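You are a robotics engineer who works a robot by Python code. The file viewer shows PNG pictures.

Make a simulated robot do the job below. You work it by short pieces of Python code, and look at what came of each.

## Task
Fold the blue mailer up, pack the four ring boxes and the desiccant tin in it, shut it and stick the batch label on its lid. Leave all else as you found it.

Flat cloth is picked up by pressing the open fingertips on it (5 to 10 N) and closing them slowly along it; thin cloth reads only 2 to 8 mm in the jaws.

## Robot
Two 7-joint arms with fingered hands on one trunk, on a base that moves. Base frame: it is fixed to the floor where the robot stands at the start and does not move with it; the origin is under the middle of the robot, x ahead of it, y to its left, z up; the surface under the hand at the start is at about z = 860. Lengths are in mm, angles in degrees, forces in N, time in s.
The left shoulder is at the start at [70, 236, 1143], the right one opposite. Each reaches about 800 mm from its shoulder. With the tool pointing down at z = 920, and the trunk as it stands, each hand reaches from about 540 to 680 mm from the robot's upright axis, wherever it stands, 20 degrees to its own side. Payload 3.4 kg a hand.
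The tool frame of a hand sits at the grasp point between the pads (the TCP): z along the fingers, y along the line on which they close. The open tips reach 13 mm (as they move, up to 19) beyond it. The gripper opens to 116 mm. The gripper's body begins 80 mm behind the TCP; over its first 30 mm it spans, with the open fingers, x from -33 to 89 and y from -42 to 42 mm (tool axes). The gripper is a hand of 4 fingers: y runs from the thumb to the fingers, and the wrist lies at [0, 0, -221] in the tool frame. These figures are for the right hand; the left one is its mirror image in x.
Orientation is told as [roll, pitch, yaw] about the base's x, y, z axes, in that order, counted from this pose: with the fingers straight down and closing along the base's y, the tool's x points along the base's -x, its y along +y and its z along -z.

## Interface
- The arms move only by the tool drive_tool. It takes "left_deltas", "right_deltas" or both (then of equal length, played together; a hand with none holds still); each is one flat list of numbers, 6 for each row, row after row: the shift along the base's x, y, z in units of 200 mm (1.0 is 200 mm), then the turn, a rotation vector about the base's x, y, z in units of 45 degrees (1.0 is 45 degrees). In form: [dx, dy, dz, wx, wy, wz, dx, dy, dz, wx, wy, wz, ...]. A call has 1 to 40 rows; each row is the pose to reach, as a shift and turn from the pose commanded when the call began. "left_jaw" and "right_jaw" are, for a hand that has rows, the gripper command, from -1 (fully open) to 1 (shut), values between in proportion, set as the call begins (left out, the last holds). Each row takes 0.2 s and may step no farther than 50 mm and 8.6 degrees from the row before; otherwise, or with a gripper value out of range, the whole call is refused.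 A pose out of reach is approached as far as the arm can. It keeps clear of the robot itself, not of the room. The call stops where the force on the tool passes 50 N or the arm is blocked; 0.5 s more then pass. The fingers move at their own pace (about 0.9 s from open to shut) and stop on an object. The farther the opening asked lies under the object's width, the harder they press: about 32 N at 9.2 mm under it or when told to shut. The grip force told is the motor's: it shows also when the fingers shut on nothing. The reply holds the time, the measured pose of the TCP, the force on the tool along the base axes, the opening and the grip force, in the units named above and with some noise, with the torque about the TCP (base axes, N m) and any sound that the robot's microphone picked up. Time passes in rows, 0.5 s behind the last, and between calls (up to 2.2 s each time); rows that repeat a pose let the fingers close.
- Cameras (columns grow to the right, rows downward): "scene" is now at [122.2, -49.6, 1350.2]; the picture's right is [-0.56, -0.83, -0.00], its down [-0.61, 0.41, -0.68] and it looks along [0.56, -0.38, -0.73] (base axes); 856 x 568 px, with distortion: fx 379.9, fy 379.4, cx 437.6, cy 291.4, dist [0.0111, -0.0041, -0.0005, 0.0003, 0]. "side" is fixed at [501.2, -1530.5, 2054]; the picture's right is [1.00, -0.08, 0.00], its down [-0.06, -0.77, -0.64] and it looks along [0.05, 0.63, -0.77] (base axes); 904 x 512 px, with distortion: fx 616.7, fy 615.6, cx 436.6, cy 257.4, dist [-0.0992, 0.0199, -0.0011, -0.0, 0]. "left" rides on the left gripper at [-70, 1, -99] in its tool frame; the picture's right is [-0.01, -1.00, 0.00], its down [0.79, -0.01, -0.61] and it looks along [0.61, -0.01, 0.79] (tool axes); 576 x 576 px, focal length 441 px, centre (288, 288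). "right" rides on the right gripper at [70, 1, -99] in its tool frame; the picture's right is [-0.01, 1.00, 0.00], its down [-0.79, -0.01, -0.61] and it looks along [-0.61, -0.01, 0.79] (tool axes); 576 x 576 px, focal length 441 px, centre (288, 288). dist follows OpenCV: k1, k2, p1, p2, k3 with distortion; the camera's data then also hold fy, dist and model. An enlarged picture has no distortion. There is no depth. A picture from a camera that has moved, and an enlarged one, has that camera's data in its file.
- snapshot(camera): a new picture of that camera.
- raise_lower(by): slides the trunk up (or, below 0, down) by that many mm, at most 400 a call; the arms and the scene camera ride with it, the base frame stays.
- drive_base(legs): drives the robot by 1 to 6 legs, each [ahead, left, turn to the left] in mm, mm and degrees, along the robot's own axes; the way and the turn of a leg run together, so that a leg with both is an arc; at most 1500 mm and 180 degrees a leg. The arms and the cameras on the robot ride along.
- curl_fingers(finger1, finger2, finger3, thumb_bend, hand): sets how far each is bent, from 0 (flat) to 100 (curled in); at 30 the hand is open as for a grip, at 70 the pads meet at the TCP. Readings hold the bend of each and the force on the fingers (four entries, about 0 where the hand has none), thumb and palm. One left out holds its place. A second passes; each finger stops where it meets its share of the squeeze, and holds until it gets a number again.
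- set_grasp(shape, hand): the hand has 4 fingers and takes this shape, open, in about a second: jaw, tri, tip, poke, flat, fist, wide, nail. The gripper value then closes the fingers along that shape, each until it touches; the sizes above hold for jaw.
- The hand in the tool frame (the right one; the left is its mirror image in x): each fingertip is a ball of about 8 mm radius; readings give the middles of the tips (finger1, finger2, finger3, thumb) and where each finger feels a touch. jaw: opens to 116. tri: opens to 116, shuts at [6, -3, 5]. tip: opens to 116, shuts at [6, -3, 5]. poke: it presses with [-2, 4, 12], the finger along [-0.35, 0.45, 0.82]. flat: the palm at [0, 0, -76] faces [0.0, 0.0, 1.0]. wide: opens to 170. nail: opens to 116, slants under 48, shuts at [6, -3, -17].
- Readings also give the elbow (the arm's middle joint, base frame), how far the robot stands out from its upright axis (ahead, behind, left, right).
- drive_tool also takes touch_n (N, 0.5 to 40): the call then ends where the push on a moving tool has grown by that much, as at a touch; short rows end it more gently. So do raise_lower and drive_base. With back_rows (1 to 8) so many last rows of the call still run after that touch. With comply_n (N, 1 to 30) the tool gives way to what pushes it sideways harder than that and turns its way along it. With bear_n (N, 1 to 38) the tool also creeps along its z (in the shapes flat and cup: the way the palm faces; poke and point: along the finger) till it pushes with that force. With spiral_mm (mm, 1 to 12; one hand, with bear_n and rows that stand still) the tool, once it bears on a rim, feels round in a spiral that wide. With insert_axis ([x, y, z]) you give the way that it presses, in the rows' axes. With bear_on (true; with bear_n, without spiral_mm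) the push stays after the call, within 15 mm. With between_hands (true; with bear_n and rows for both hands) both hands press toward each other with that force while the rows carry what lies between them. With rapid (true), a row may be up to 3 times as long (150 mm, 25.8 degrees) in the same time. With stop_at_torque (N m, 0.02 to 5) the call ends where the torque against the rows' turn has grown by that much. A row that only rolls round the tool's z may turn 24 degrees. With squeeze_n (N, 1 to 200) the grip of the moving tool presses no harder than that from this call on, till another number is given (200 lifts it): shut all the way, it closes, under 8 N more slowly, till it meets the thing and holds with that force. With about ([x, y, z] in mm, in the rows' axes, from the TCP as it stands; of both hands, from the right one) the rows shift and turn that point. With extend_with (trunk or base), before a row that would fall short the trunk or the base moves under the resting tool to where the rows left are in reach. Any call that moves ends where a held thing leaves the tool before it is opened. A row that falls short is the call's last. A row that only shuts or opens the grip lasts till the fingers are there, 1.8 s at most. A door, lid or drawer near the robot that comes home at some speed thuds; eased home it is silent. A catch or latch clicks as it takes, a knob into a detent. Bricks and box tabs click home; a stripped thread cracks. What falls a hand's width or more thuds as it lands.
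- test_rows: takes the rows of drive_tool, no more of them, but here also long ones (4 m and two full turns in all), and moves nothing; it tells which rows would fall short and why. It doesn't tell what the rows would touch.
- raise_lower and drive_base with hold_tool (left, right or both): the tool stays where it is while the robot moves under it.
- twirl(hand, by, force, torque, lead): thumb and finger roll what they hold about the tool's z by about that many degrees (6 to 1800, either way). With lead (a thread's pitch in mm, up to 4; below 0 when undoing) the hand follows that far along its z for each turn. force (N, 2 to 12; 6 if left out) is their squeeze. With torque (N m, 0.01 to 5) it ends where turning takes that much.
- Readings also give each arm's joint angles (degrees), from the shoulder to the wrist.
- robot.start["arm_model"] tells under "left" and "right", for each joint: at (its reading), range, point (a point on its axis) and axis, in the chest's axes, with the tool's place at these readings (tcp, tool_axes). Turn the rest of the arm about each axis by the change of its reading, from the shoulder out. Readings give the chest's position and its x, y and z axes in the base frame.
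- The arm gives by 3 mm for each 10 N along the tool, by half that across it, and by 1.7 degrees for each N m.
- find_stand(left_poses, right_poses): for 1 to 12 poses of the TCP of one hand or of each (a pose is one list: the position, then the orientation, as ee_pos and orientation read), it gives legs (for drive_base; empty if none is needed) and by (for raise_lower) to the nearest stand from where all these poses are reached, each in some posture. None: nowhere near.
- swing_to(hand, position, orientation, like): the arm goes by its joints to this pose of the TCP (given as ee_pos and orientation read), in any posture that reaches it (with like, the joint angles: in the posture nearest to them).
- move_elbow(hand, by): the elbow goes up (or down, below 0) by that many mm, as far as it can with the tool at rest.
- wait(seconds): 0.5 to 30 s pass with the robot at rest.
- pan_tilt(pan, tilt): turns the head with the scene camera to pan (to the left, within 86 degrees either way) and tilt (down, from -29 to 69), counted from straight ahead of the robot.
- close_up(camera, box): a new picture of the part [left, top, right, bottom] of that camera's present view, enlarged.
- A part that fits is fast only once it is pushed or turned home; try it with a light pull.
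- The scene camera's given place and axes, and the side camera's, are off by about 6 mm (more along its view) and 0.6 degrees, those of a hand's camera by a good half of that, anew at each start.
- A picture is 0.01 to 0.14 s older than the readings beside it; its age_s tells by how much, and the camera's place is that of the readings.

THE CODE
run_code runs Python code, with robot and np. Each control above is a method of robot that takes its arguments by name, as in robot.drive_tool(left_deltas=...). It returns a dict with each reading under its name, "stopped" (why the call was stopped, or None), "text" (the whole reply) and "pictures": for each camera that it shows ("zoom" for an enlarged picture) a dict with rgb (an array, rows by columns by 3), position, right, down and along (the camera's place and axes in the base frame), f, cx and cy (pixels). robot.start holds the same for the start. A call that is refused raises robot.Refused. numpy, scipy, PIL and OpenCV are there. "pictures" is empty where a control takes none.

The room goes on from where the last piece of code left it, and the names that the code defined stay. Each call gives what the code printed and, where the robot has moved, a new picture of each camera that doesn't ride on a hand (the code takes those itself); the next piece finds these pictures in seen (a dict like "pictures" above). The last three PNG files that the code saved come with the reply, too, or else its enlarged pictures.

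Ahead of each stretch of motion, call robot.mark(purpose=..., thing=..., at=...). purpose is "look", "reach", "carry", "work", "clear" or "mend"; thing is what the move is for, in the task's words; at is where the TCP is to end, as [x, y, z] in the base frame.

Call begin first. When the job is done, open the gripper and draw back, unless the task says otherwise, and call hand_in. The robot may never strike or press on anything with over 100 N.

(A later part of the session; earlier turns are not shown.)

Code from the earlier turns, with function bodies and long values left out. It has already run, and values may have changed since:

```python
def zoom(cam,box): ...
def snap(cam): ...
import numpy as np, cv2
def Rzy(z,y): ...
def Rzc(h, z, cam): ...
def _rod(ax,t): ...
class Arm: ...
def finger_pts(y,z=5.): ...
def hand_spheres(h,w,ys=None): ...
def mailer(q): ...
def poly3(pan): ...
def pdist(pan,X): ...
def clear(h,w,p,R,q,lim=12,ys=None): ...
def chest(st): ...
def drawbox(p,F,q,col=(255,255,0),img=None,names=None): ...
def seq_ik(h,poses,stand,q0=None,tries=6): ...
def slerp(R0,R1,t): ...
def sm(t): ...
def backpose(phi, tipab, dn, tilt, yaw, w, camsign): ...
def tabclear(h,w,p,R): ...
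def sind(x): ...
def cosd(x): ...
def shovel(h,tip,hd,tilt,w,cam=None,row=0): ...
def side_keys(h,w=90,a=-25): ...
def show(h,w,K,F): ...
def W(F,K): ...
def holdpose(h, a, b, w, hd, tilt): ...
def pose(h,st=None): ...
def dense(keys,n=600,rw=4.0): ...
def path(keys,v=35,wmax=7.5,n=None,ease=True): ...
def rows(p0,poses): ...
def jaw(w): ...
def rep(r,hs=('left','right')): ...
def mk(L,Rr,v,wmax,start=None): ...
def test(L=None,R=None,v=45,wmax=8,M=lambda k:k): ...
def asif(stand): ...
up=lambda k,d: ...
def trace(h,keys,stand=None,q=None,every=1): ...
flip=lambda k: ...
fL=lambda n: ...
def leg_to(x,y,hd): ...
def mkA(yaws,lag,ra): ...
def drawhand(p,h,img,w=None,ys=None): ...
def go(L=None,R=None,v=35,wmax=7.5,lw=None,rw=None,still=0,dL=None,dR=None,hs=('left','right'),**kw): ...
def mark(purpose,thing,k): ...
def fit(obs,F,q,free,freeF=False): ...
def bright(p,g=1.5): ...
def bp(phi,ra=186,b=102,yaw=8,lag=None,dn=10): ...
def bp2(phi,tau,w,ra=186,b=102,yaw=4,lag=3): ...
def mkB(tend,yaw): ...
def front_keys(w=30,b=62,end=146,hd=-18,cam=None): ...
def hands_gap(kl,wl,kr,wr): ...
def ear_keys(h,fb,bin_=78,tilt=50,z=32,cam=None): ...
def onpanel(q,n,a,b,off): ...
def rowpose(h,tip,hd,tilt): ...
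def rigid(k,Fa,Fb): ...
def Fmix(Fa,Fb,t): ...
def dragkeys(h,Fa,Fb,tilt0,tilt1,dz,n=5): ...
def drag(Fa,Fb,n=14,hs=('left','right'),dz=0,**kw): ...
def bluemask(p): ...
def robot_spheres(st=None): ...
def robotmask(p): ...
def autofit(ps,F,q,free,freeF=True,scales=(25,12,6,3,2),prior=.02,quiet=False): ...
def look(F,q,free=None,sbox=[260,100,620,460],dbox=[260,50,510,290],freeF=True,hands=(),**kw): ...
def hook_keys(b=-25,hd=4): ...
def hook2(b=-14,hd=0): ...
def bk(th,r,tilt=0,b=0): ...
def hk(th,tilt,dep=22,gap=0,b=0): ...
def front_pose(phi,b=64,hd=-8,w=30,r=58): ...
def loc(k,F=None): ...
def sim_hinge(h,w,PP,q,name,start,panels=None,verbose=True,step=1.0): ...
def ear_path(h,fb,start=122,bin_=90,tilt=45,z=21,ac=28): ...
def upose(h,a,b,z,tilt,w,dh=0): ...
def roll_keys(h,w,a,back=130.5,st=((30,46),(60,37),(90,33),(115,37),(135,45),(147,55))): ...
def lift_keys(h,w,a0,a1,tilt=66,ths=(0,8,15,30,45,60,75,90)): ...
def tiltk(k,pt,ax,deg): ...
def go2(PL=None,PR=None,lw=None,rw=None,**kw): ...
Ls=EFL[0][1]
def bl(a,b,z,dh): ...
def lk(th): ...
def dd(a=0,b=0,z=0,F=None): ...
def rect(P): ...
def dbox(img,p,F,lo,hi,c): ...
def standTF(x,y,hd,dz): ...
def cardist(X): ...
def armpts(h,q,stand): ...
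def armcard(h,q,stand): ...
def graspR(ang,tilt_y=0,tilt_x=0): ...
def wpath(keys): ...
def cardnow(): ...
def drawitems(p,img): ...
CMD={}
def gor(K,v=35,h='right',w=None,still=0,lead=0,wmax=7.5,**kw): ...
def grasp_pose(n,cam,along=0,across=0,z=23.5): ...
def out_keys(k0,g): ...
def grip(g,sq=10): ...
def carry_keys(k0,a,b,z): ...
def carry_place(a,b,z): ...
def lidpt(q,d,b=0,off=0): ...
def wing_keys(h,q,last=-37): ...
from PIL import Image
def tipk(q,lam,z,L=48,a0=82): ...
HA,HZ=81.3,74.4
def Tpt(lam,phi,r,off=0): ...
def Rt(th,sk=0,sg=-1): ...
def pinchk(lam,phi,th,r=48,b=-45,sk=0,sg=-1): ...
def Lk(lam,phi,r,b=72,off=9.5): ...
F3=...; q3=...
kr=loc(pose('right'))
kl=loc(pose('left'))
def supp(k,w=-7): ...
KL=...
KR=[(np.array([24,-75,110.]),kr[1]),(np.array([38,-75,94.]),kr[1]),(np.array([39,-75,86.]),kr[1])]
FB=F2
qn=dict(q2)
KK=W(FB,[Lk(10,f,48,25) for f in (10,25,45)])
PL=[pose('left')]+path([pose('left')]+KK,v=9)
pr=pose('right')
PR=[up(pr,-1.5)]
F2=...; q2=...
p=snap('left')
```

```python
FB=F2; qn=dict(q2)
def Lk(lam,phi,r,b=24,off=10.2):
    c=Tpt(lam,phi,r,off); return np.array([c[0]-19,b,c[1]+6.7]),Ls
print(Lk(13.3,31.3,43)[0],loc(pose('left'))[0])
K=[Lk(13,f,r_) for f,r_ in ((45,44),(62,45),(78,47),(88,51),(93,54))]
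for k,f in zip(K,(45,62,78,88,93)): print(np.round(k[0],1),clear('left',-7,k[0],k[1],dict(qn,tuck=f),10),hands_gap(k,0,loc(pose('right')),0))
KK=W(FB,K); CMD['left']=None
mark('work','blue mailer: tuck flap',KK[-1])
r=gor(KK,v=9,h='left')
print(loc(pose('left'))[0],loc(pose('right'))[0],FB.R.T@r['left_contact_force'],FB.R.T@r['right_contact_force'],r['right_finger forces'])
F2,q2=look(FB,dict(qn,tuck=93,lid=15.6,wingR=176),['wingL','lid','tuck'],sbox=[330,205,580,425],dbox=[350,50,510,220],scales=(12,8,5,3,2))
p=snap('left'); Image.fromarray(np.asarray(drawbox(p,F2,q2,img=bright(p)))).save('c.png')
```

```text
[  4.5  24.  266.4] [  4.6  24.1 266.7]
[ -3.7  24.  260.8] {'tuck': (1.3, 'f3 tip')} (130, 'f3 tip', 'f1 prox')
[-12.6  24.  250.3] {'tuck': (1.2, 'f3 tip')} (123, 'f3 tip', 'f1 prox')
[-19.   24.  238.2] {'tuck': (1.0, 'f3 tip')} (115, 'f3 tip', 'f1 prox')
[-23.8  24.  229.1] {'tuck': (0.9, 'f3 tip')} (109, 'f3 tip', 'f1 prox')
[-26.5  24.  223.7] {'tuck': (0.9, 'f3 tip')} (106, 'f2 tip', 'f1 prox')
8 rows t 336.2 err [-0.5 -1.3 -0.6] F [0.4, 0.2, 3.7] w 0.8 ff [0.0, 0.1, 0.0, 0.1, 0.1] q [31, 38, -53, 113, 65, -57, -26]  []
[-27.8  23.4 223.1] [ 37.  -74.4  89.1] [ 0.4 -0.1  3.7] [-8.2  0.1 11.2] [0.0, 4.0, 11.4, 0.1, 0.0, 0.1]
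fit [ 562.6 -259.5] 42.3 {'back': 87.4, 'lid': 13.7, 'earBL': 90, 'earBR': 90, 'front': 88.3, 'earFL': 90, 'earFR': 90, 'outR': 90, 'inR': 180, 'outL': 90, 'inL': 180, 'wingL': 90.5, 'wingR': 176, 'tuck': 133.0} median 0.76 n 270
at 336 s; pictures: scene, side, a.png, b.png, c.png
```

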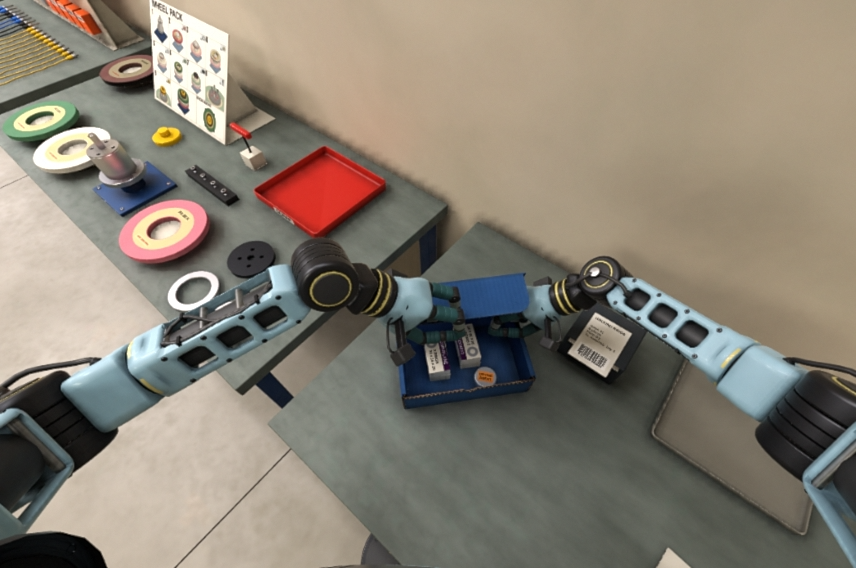

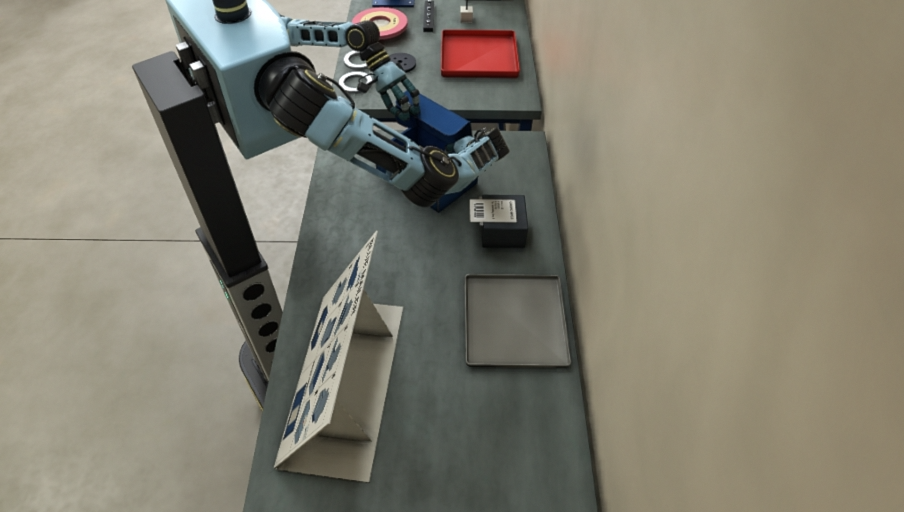

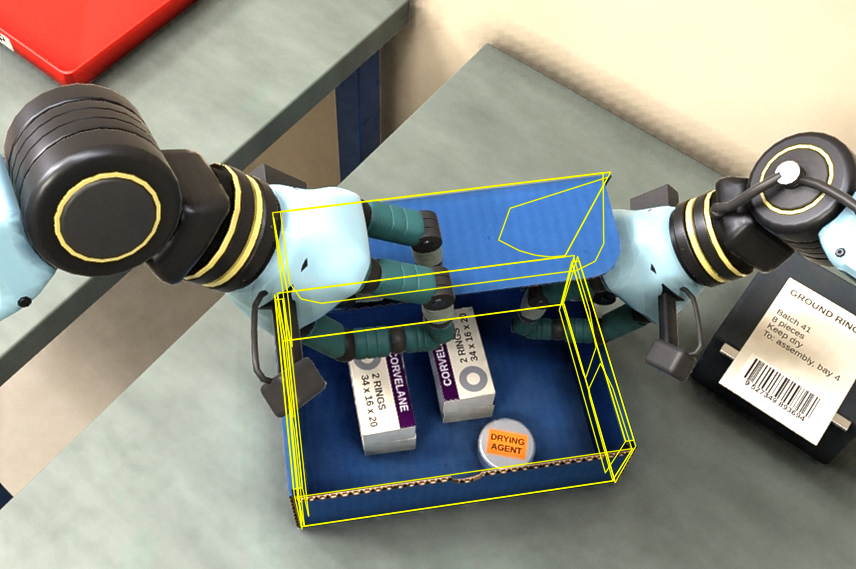

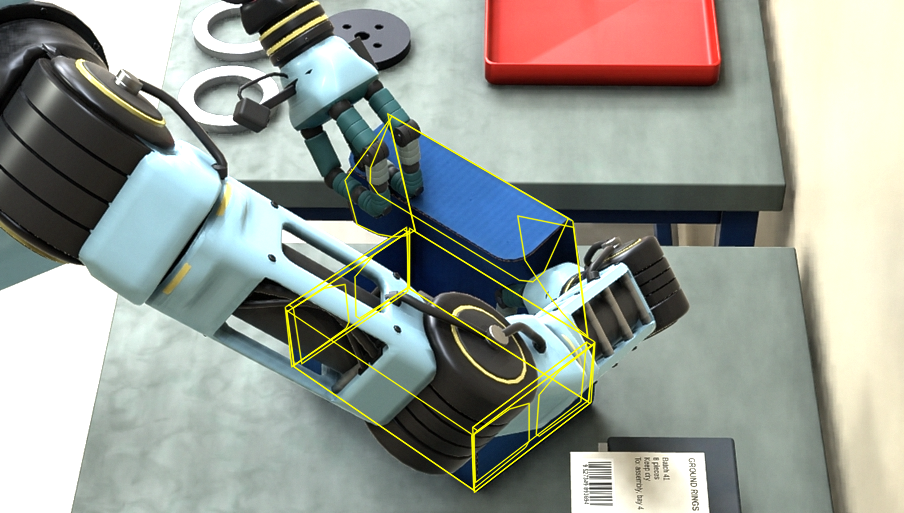

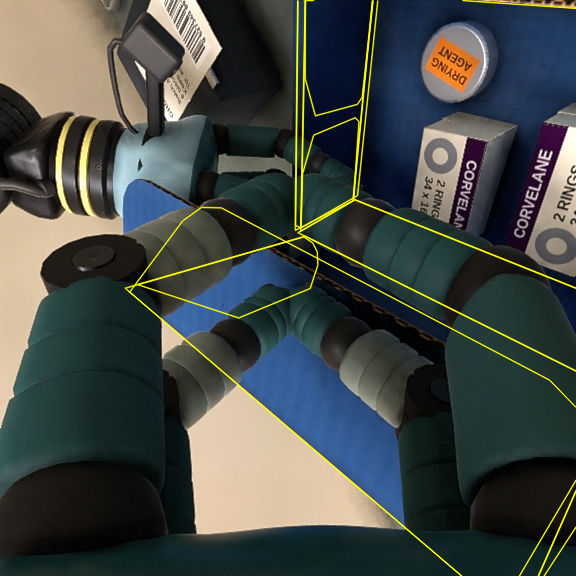

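```python
ps=zoom('scene',[330,205,580,425]); pd_=zoom('side',[350,50,510,220]); pl_=snap('left')
def ov(p,F,qs,names,g=1.5):
    im=bright(p,g)
    for q,col in zip(qs,((255,0,0),(255,255,0),(0,255,0))): im=np.asarray(drawbox(p,F,q,col=col,img=np.array(im),names=names))
    return im
qs=[dict(q2,tuck=t) for t in (88,96,104)]
Image.fromarray(ov(ps,F2,qs,['tuck'])[140:340,420:680]).resize((1040,800),Image.BICUBIC).save('a.png')
Image.fromarray(ov(pd_,F2,qs,['tuck'])[100:300,340:600]).resize((1040,800),Image.BICUBIC).save('b.png')
Image.fromarray(ov(pl_,F2,qs,['tuck'])).save('c.png')
k=loc(pose('left'),F2); print(k[0]); sim_hinge('left',-7,[k],q2,'tuck',60)
```

```text
[-27.9  23.8 223.1]
[-27.9  23.8 223.1] 94.0 {'tuck': (-0.1, 'f3 tip')}
at 336 s; pictures: a.png, b.png, c.png
```

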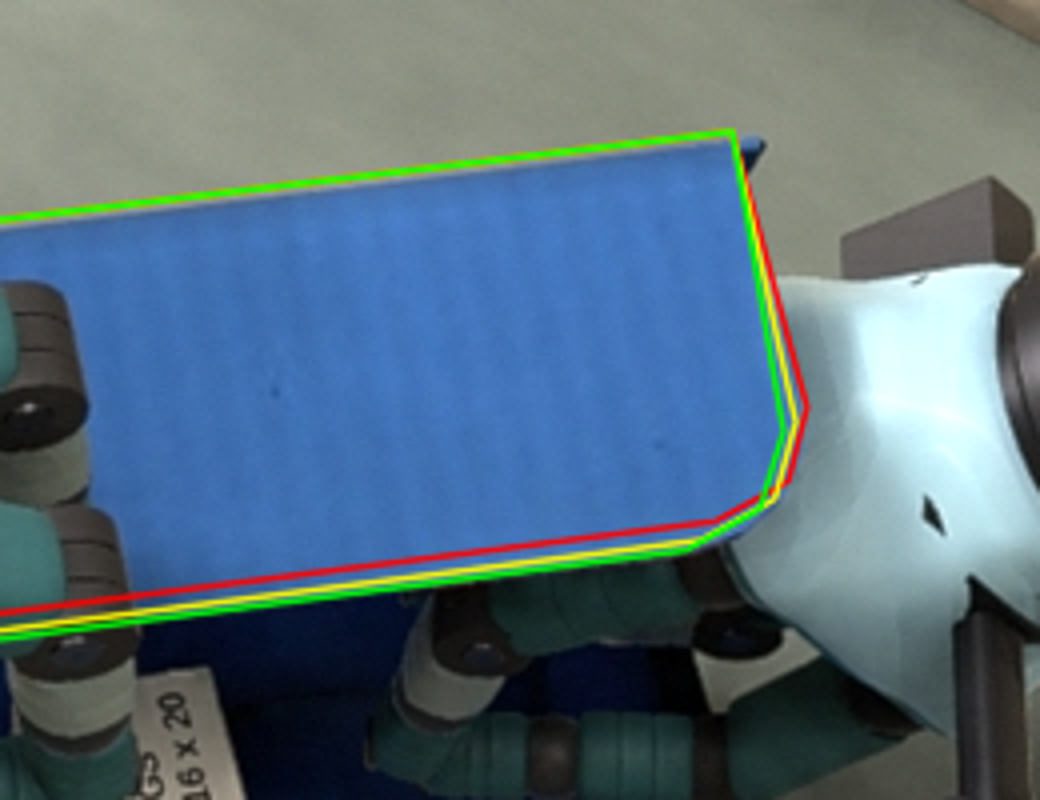

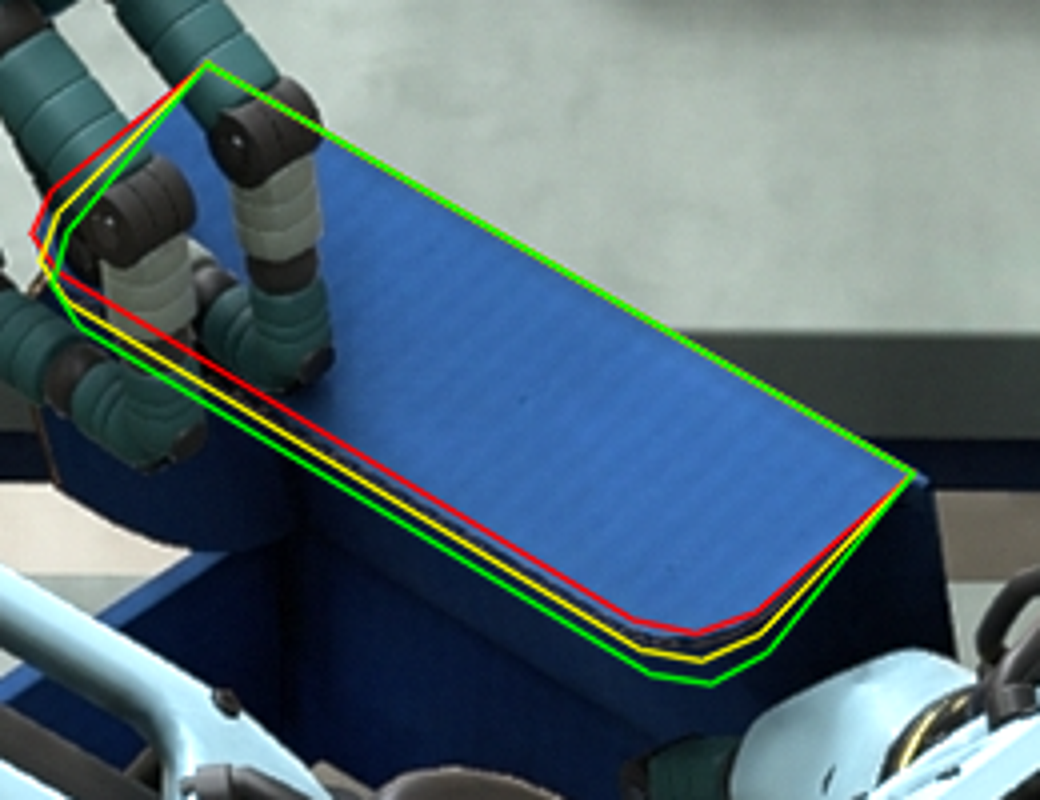

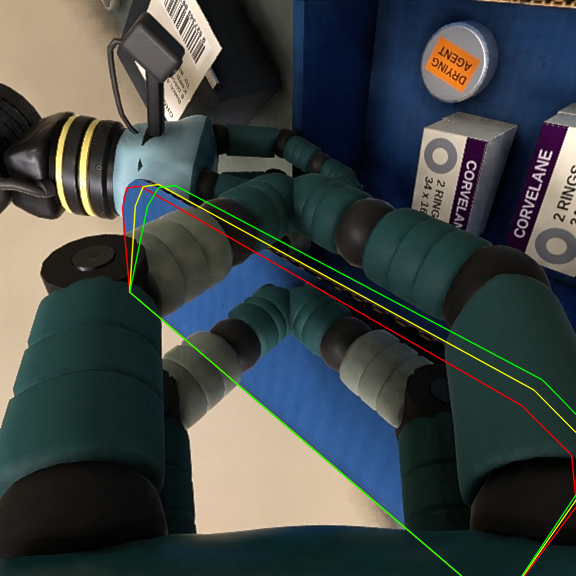

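```python
FB=F2; qn=dict(q2,tuck=92,lid=14.2)
kr=loc(pose('right'))
Rr2=kr[1]
K=[(np.array(p,float),Rr2) for p in ((29,-76,98),(5,-85,100),(-24,-100,101),(-44,-130,108),(-42,-160,140),(-25,-160,195))]
for p,R in path([kr]+K,v=20): print(np.round(p),clear('right',0,p,R,dict(qn,wingR=90),12),hands_gap(loc(pose('left')),0,(p,R),0)[0])
KK=W(FB,K); test(R=KK); trace('right',KK)
```

```text
[ 33. -75.  95.] {'lid': (3.7, 'f2 prox'), 'tuck': (11.5, 'palm'), 'earBR': (9.5, 'f3 dist'), 'wingR': (-14.0, 'palm'), 'outR': (4.8, 'f4 prox'), 'spR': (4.1, 'f4 prox'), 'inR': (4.2, 'f4 prox')} 101
[ 18. -80.  99.] {'wingR': (-8.7, 'f2 prox'), 'outR': (8.6, 'f4 prox'), 'spR': (8.3, 'f3 dist'), 'inR': (8.3, 'f3 dist')} 99
[  1. -87. 100.] {'wingR': (-9.9, 'f2 prox'), 'outR': (9.1, 'f3 dist'), 'spR': (8.5, 'f3 dist'), 'inR': (8.5, 'f3 dist')} 104
[-15. -94. 101.] {'wingR': (-10.4, 'f2 prox'), 'outR': (8.6, 'f3 dist'), 'spR': (7.9, 'f3 dist'), 'inR': (7.9, 'f3 dist')} 110
[ -30. -105.  102.] {'wingR': (1.0, 'f2 prox'), 'outR': (8.5, 'f3 tip'), 'spR': (7.8, 'f3 tip'), 'inR': (7.8, 'f3 tip')} 117
[ -41. -119.  105.] {'outR': (10.5, 'f4 tip'), 'spR': (10.2, 'f4 tip'), 'inR': (10.4, 'f4 tip')} 128
[ -44. -136.  111.] {} 140
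[ -43. -150.  122.] {} 149
[ -42. -160.  137.] {} 153
[ -39. -160.  155.] {} 150
[ -34. -160.  173.] {} 148
[ -28. -160.  189.] {} 147
[ -25. -160.  195.] {} 147
every row is in reach
right fingertips at the last pose, as now bent (base frame): [[633.0, -397.0, 1051.0], [669.0, -384.0, 1049.0], [672.0, -390.0, 1043.0], [637.0, -403.0, 1045.0]]
0 [ 44  35 -69  67 -73  52  98] err 0 marg 56 elbow [ 550.3 -666.  1238.3]
1 [ 42  41 -70  75 -73  49  99] err 0 marg 59 elbow [ 549.  -693.5 1244.2]
2 [ 39  47 -70  82 -71  48  98] err 0 marg 62 elbow [ 544.1 -724.1 1252.2]
3 [ 38  53 -69  85 -68  49  95] err 0 marg 59 elbow [ 539.6 -750.5 1264.3]
4 [ 40  58 -67  87 -65  53  94] err 0 marg 57 elbow [ 542.1 -765.7 1282.9]
5 [ 46  60 -67  91 -65  57 101] err 0 marg 53 elbow [ 551.1 -768.1 1303. ]
at 336 s; pictures: scene, side
```

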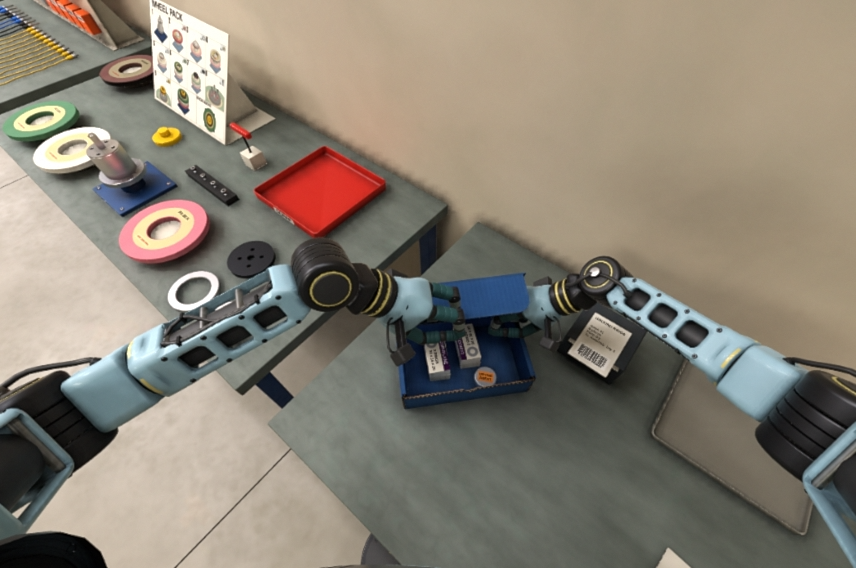

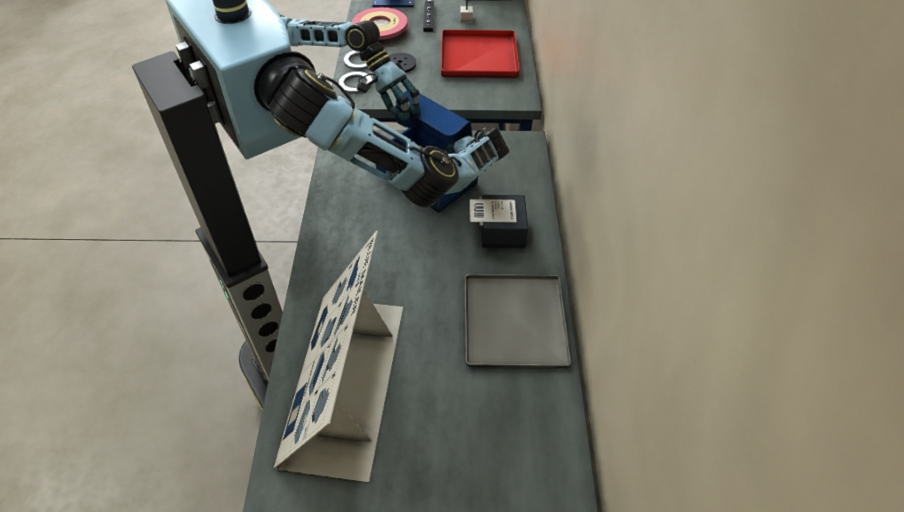

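```python
CMD['right']=None
mark('clear','blue mailer: right lid wing',KK[-1])
r=gor(KK,v=22)
print(loc(pose('left'))[0],loc(pose('right'))[0],FB.R.T@r['left_contact_force'])
F2,q2=look(FB,dict(qn,wingR=90),['wingL','wingR','lid'],sbox=[330,205,580,425],dbox=[350,50,510,220],scales=(8,5,3,2))
p=snap('right'); Image.fromarray(np.asarray(drawbox(p,F2,q2,img=bright(p)))).save('c.png')
```

```text
12 rows t 339.6 err [ 2.5 -0.1 -4. ] F [-0.7, -0.3, -0.9] w 0.8 ff [0.0, 0.0, 0.0, 0.0, 0.0] q [41, 59, -60, 91, -68, 59, 102]  []
[-26.9  23.6 222.8] [ -23.2 -161.8  191. ] [0.1 1.1 2.8]
fit [ 562.3 -259.4] 42.3 {'back': 87.4, 'lid': 13.7, 'earBL': 90, 'earBR': 90, 'front': 88.3, 'earFL': 90, 'earFR': 90, 'outR': 90, 'inR': 180, 'outL': 90, 'inL': 180, 'wingL': 90.5, 'wingR': 107.1, 'tuck': 92} median 0.83 n 300
at 340 s; pictures: scene, side, a.png, b.png, c.png
```

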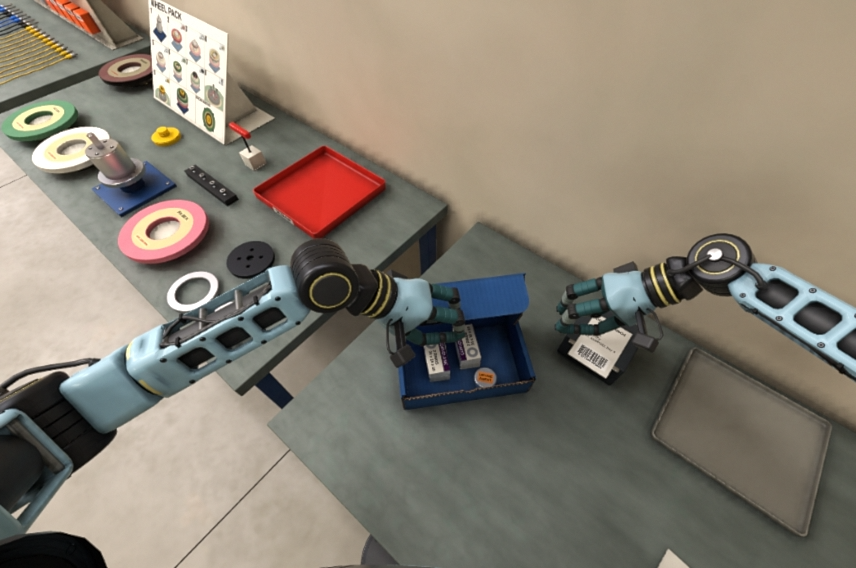

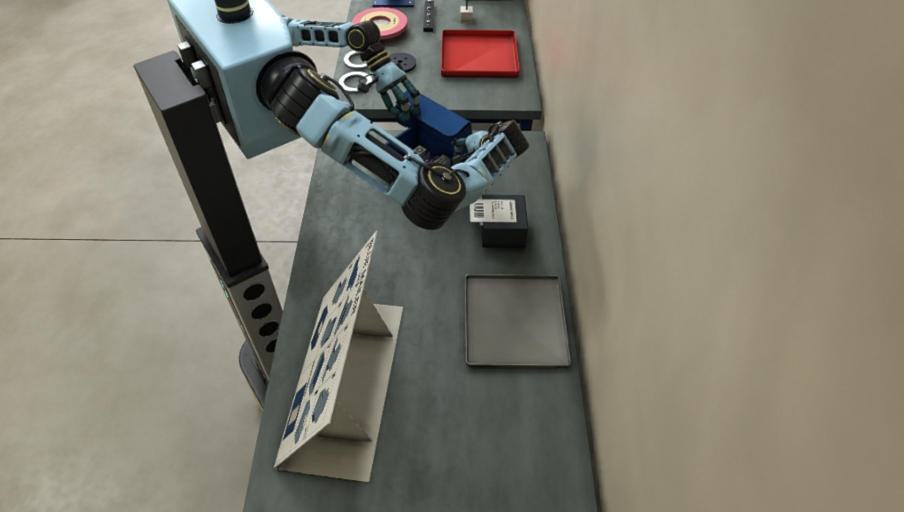

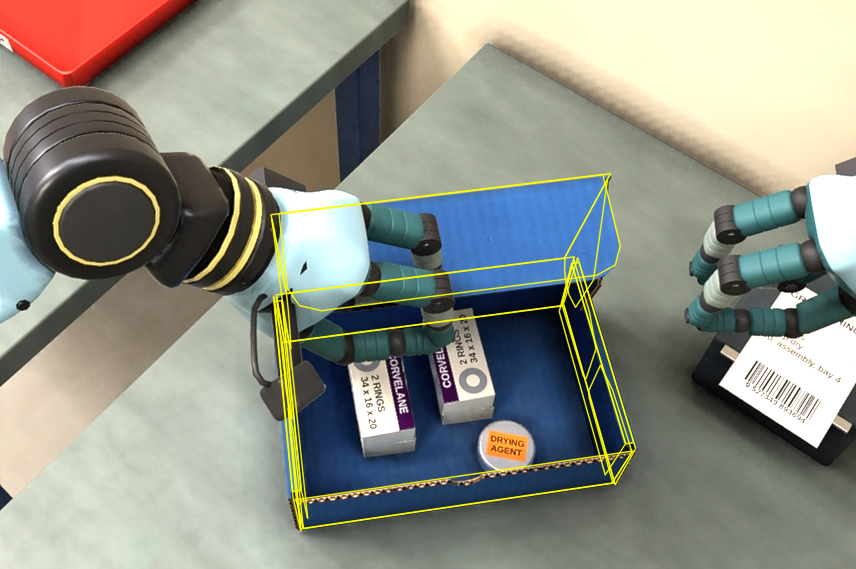

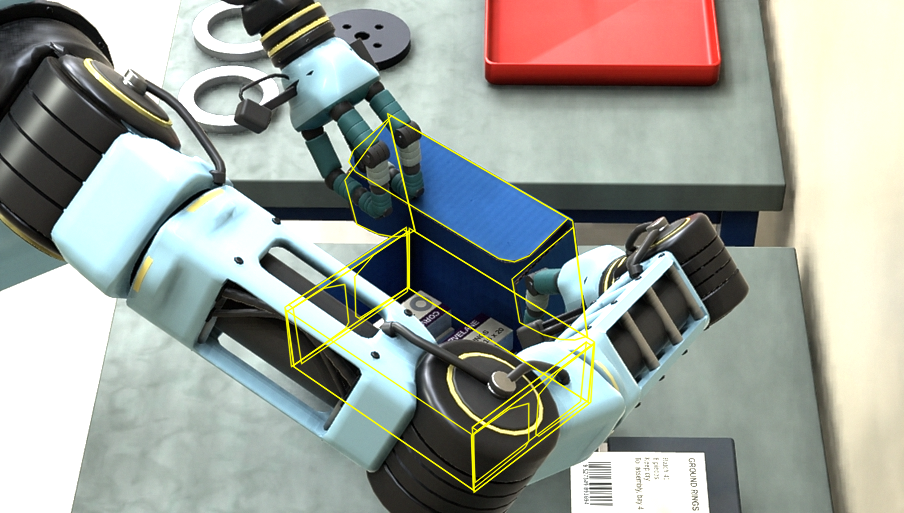

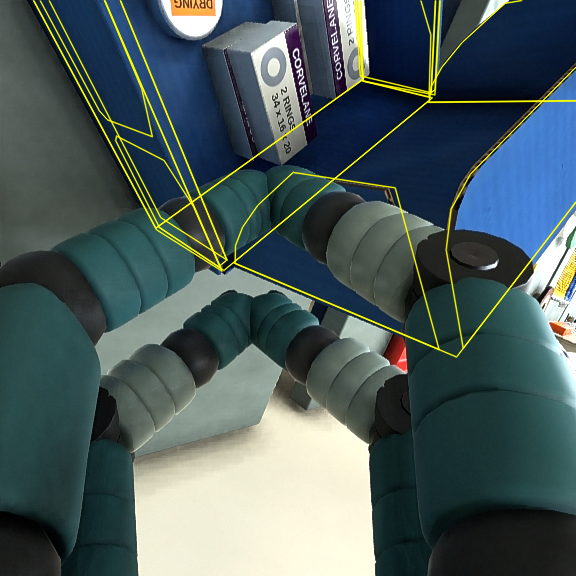

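```python
ps=zoom('scene',[330,205,580,425]); pd_=zoom('side',[350,50,510,220]); pr_=snap('right')
qs=[dict(q2,wingR=t) for t in (84,94,104)]
a1=ov(ps,F2,qs,['wingR'],2.2)[220:340,540:640]; a0=bright(ps,2.2)[220:340,540:640]
Image.fromarray(np.hstack([a0,a1])).resize((1200,720),Image.BICUBIC).save('a.png')
a1=ov(pd_,F2,qs,['wingR'],2.2)[220:360,490:600]; a0=bright(pd_,2.2)[220:360,490:600]
Image.fromarray(np.hstack([a0,a1])).resize((1100,700),Image.BICUBIC).save('b.png')
a1=ov(pr_,F2,qs,['wingR'],2)[140:380,200:480]; a0=bright(pr_,2)[140:380,200:480]
Image.fromarray(np.hstack([a0,a1])).resize((1400,600),Image.BICUBIC).save('c.png')
```

```text
at 340 s; pictures: a.png, b.png, c.png
```

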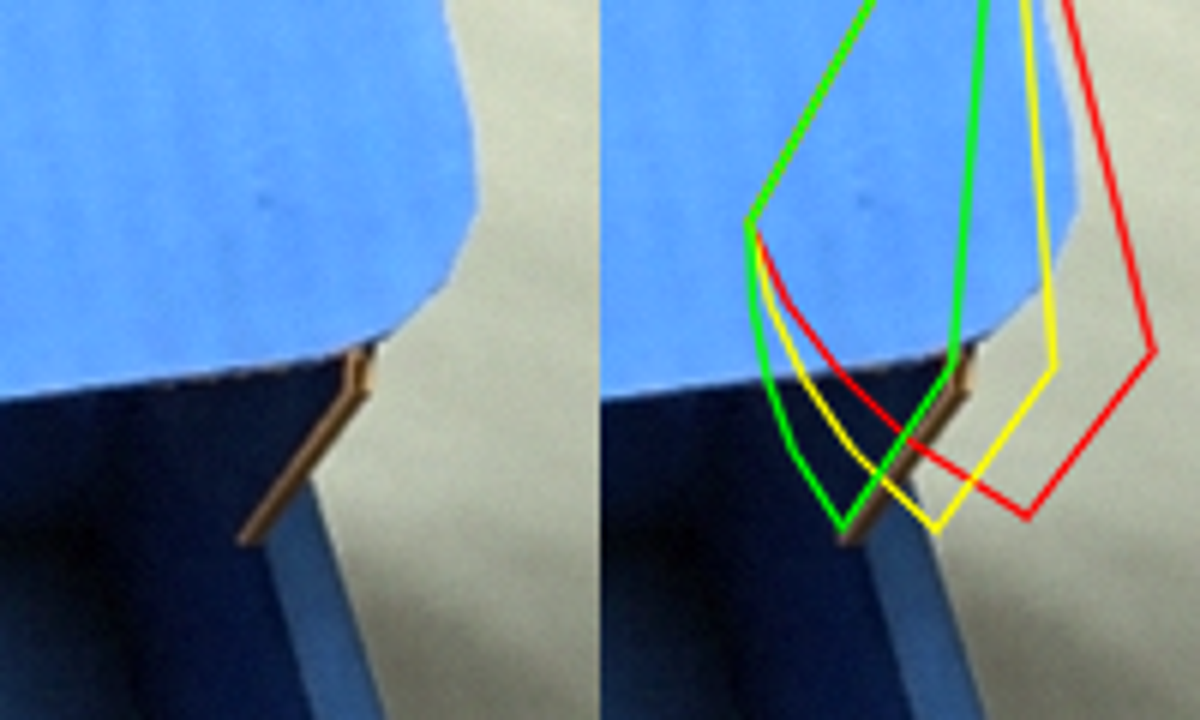

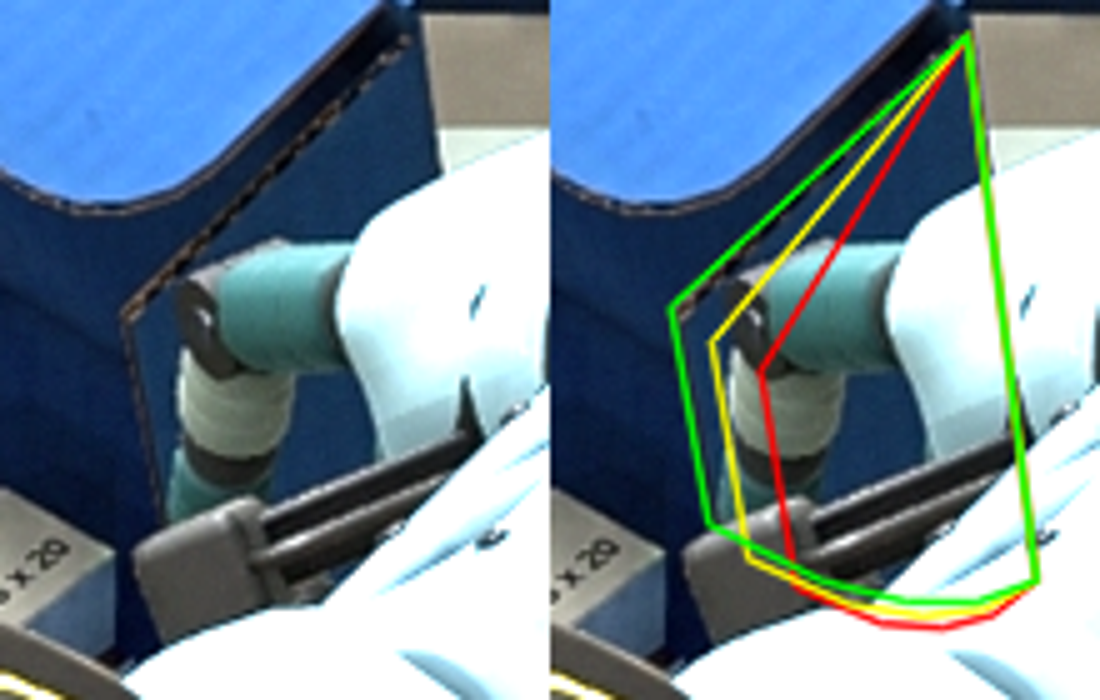

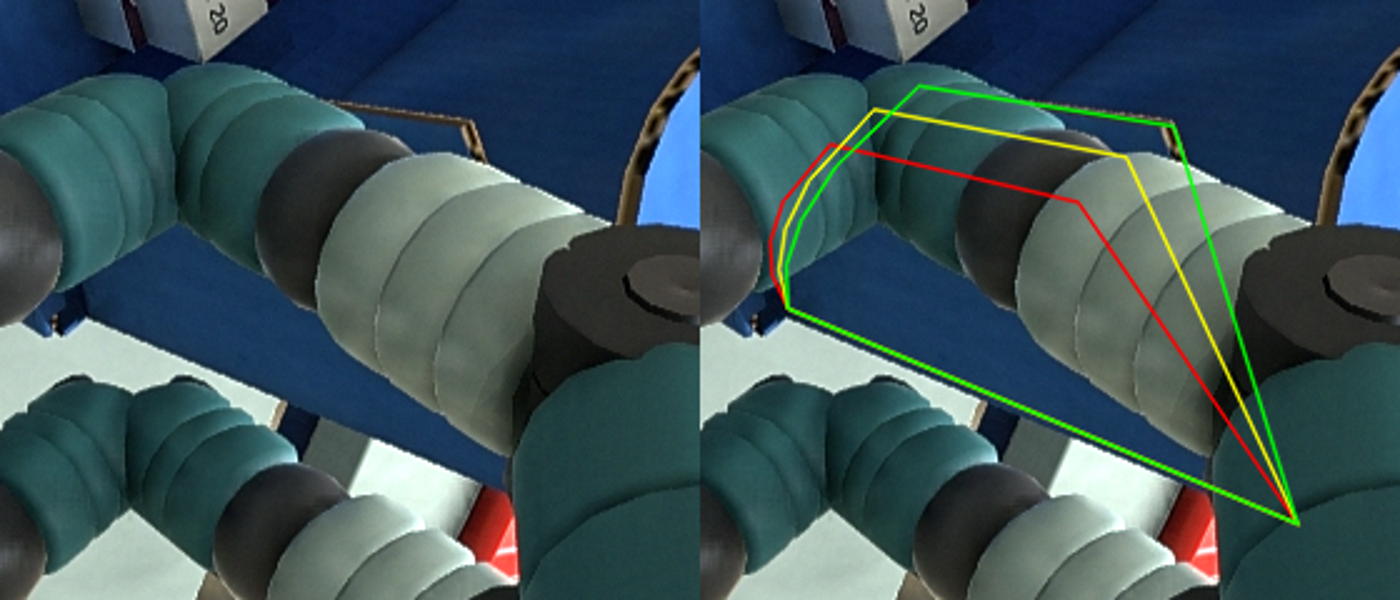

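```python
FB=F2; qn=dict(q2,wingR=103,tuck=92)
def QQ(lam,phi): return dict(qn,lid=90-qn['back']+lam,tuck=phi)
kl=loc(pose('left')); print(kl[0],Lk(11.3,92,59.5)[0])
seq=[(20,93,58.2),(30,94,56.7),(40,95,55.2),(50,96,53.7)]
K=[Lk(*s) for s in seq]
for k,s in zip(K,seq): print(np.round(k[0],1),clear('left',-7,k[0],k[1],QQ(*s[:2]),12))
KK=W(FB,K); test(L=KK)
PL=path([pose('left')]+KK,v=10)
PR=path([pose('right'),W(FB,[(np.array([18,-140,178.]),Rr2)])[0]],n=len(PL))
mark('work','blue mailer: shut the lid',KK[-1])
r=go2(PL,PR); CMD['left']=CMD['right']=None
print(loc(pose('left'))[0],loc(pose('right'))[0],FB.R.T@r['left_contact_force'])
F2,q2=look(FB,QQ(50,96),['lid'],sbox=[330,235,580,455],dbox=[350,70,510,240],scales=(8,5,3,2))
p=snap('right'); Image.fromarray(np.asarray(drawbox(p,F2,q2,img=bright(p)))).save('c.png')
```

```text
[-26.8  23.3 222.8] [-27.7  24.  226. ]
[-47.1  24.  210.2] {'tuck': (0.7, 'f3 tip')}
[-66.2  24.  189.1] {'tuck': (0.7, 'f3 tip')}
[-81.4  24.  165.4] {'tuck': (0.7, 'f3 tip')}
[-92.3  24.  139.7] {'tuck': (0.7, 'f3 tip')}
every row is in reach
left fingertips at the last pose, as now bent (base frame): [[467.0, -321.0, 1001.0], [496.0, -296.0, 1000.0], [492.0, -292.0, 993.0], [463.0, -316.0, 994.0]]
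rows 13
t 342.8 stopped: None
  left [477.2, -306.8, 998.8] [44.8, -0.4, -137.3] F [-0.8, -1.4, 2.5] T [0.04, -0.03, 0.0] w 0.8 g 32.0 ff [0.0, 0.1, 0.1, 0.0, 0.0, 0.1] q [18, 38, -60, 113, 52, -46, -24]
  right [668.1, -348.9, 1039.1] [44.9, -0.6, 27.7] F [-0.7, -0.2, 0.1] T [0.02, -0.02, 0.02] w 0.8 g 32.2 ff [0.1, 0.1, 0.0, 0.0, 0.0, 0.0] q [45, 50, -62, 82, -72, 59, 103]
  > left joints allow a turn about the tool's z of: [290.0, -220.0]
  > right joints allow a turn about the tool's z of: [70.0, -270.0]
  > stops so far: 1, the hardest at 53 N
[-94.8  22.3 138.5] [  18.  -137.4  178.8] [-1.5 -0.5  2.5]
fit [ 559.7 -260.6] 43.8 {'back': 87.4, 'lid': 53.4, 'earBL': 90, 'earBR': 90, 'front': 88.3, 'earFL': 90, 'earFR': 90, 'outR': 90, 'inR': 180, 'outL': 90, 'inL': 180, 'wingL': 90.5, 'wingR': 103, 'tuck': 96} median 1.12 n 236
at 343 s; pictures: scene, side, a.png, b.png, c.png
```

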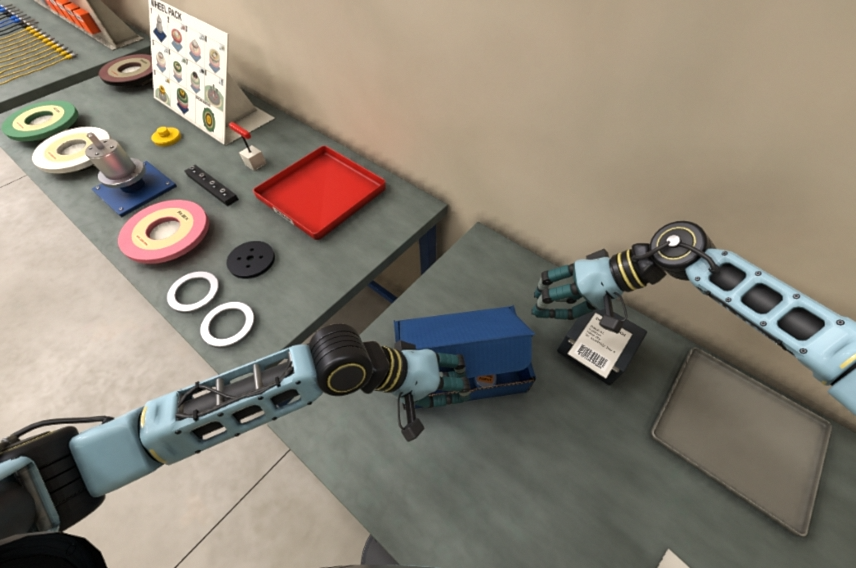

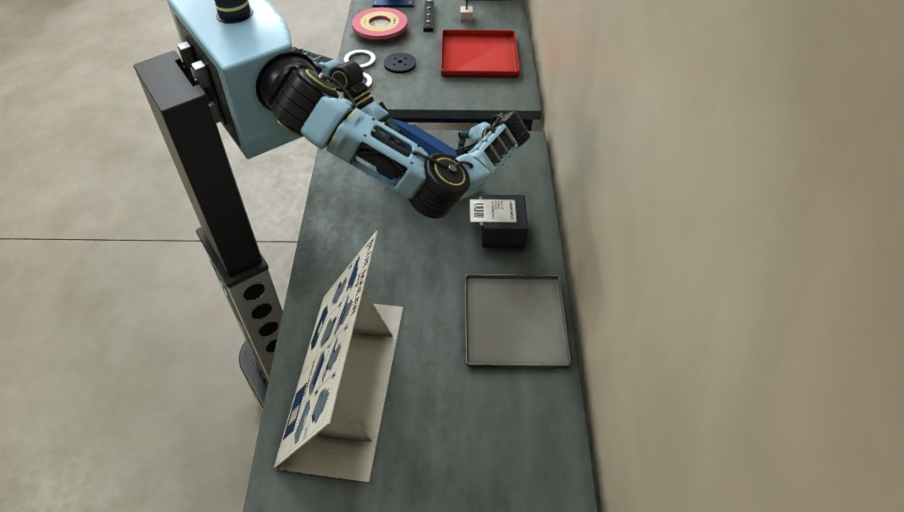

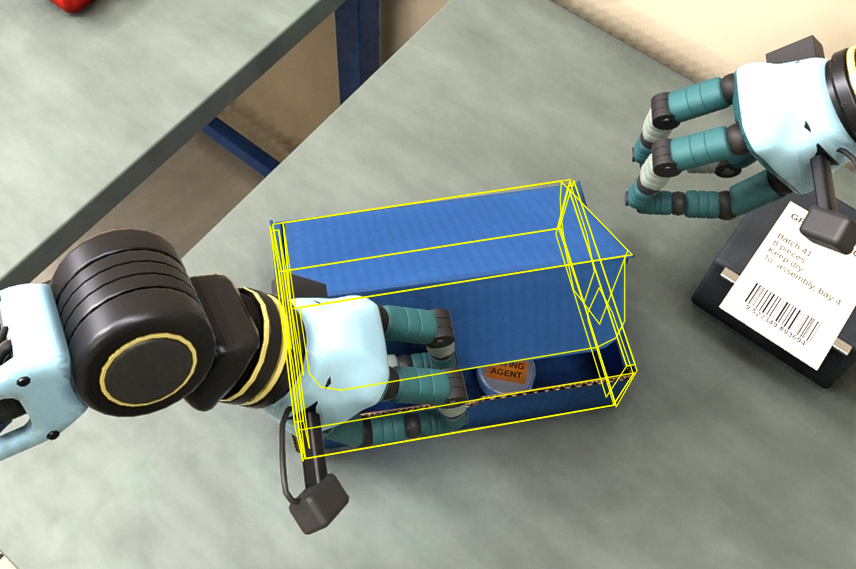

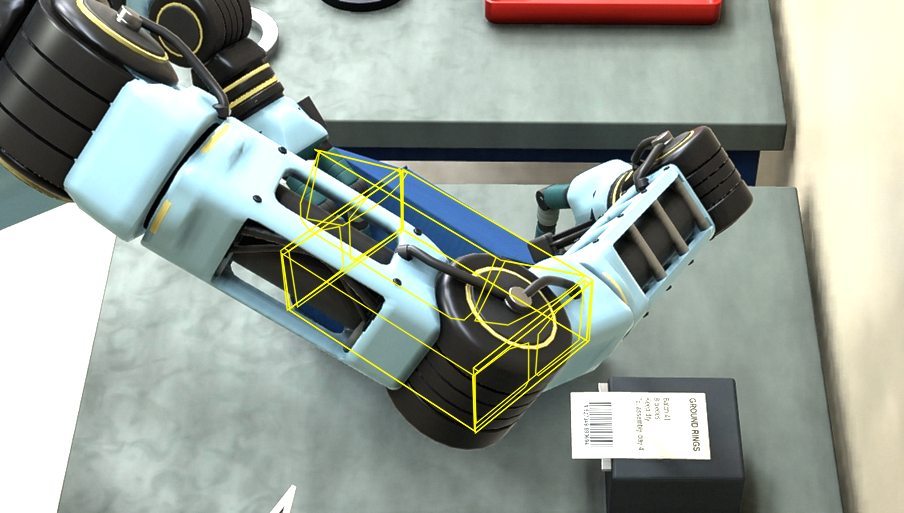

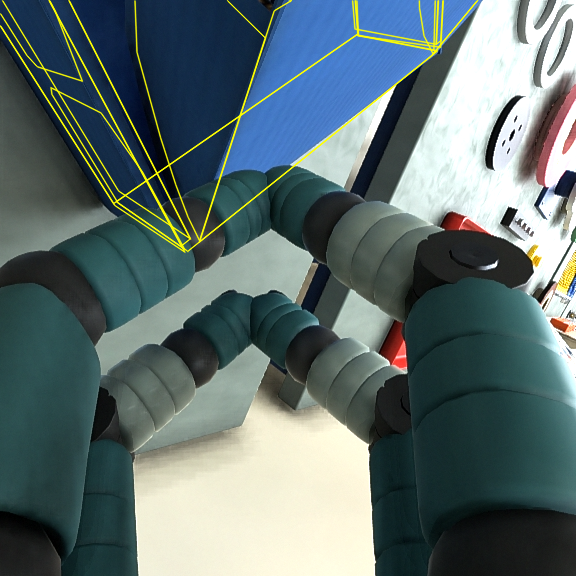

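```python
ps=zoom('scene',[440,290,550,410]); 
F2,q2=look(FB,QQ(50.5,96),['lid'],freeF=False,sbox=[330,235,580,455],dbox=[350,70,510,240],scales=(5,3,2))
qs=[dict(q2,tuck=t) for t in (88,96,104)]
Image.fromarray(ov(ps,FB,qs,['tuck','front','lid'],1.6)).save('a.png')
pl_=snap('left'); Image.fromarray(ov(pl_,FB,qs,['tuck','front'],1.8)).resize((900,900),Image.BICUBIC).save('b.png')
sim_hinge('left',-7,[loc(pose('left'))],q2,'tuck',60)
S,N=hand_spheres('right',-7); X=S[:,:3]@Rr2.T
def Rk(lam,s=115,b=-62,gap=0):
    l=np.radians(lam); n=np.array([np.cos(l),0,np.sin(l)]); d=np.array([-np.sin(l),0,np.cos(l)])
    i=np.argmin(X@n-S[:,3]); low=(X@n-S[:,3])[i]
    lead=Rr2@np.array([19,-4.5,5]); lead=lead if lead[0]<0 else Rr2@np.array([-19,-4.5,5])
    p=np.array([HA,0,HZ])+d*(s-lead@d)+n*(1.5+gap-low); p[1]=b
    return (p,Rr2)
for lam in (50,60,68,80,90):
    k=Rk(lam); print(lam,np.round(k[0],1),clear('right',-7,k[0],k[1],QQ(lam,100),10),hands_gap(Lk(min(lam,68),100,52),0,k,0))
```

```text
fit [ 562.3 -259.4] 42.3 {'back': 87.4, 'lid': 53.9, 'earBL': 90, 'earBR': 90, 'front': 88.3, 'earFL': 90, 'earFR': 90, 'outR': 90, 'inR': 180, 'outL': 90, 'inL': 180, 'wingL': 90.5, 'wingR': 103, 'tuck': 96} median 1.62 n 227
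[-94.8  22.3 138.5] 93.0 {'tuck': (0.1, 'f3 tip')}
50 [ 21.  -62.  166.7] {'lid': (-0.0, 'f4 prox'), 'wingR': (3.5, 'f4 prox')} (83, 'f2 dist', 'f1 tip')
60 [  6.4 -62.  150. ] {'lid': (-0.0, 'f4 prox'), 'wingR': (3.5, 'f4 prox')} (78, 'f2 prox', 'f1 tip')
68 [ -2.9 -62.  134.8] {'lid': (-0.0, 'f4 prox'), 'wingR': (3.5, 'f4 prox')} (74, 'f2 prox', 'f1 tip')
80 [-12.1 -62.  110.7] {'lid': (-0.0, 'f4 tip'), 'wingR': (4.2, 'f4 prox')} (67, 'f2 dist', 'f1 tip')
90 [-15.5 -62.   90.9] {'lid': (-0.0, 'f4 tip'), 'wingR': (3.4, 'f3 prox'), 'outR': (5.7, 'f3 prox'), 'spR': (2.9, 'f3 prox'), 'inR': (2.9, 'f3 prox')} (64, 'f2 tip', 'f1 tip')
at 343 s; pictures: a.png, b.png
```

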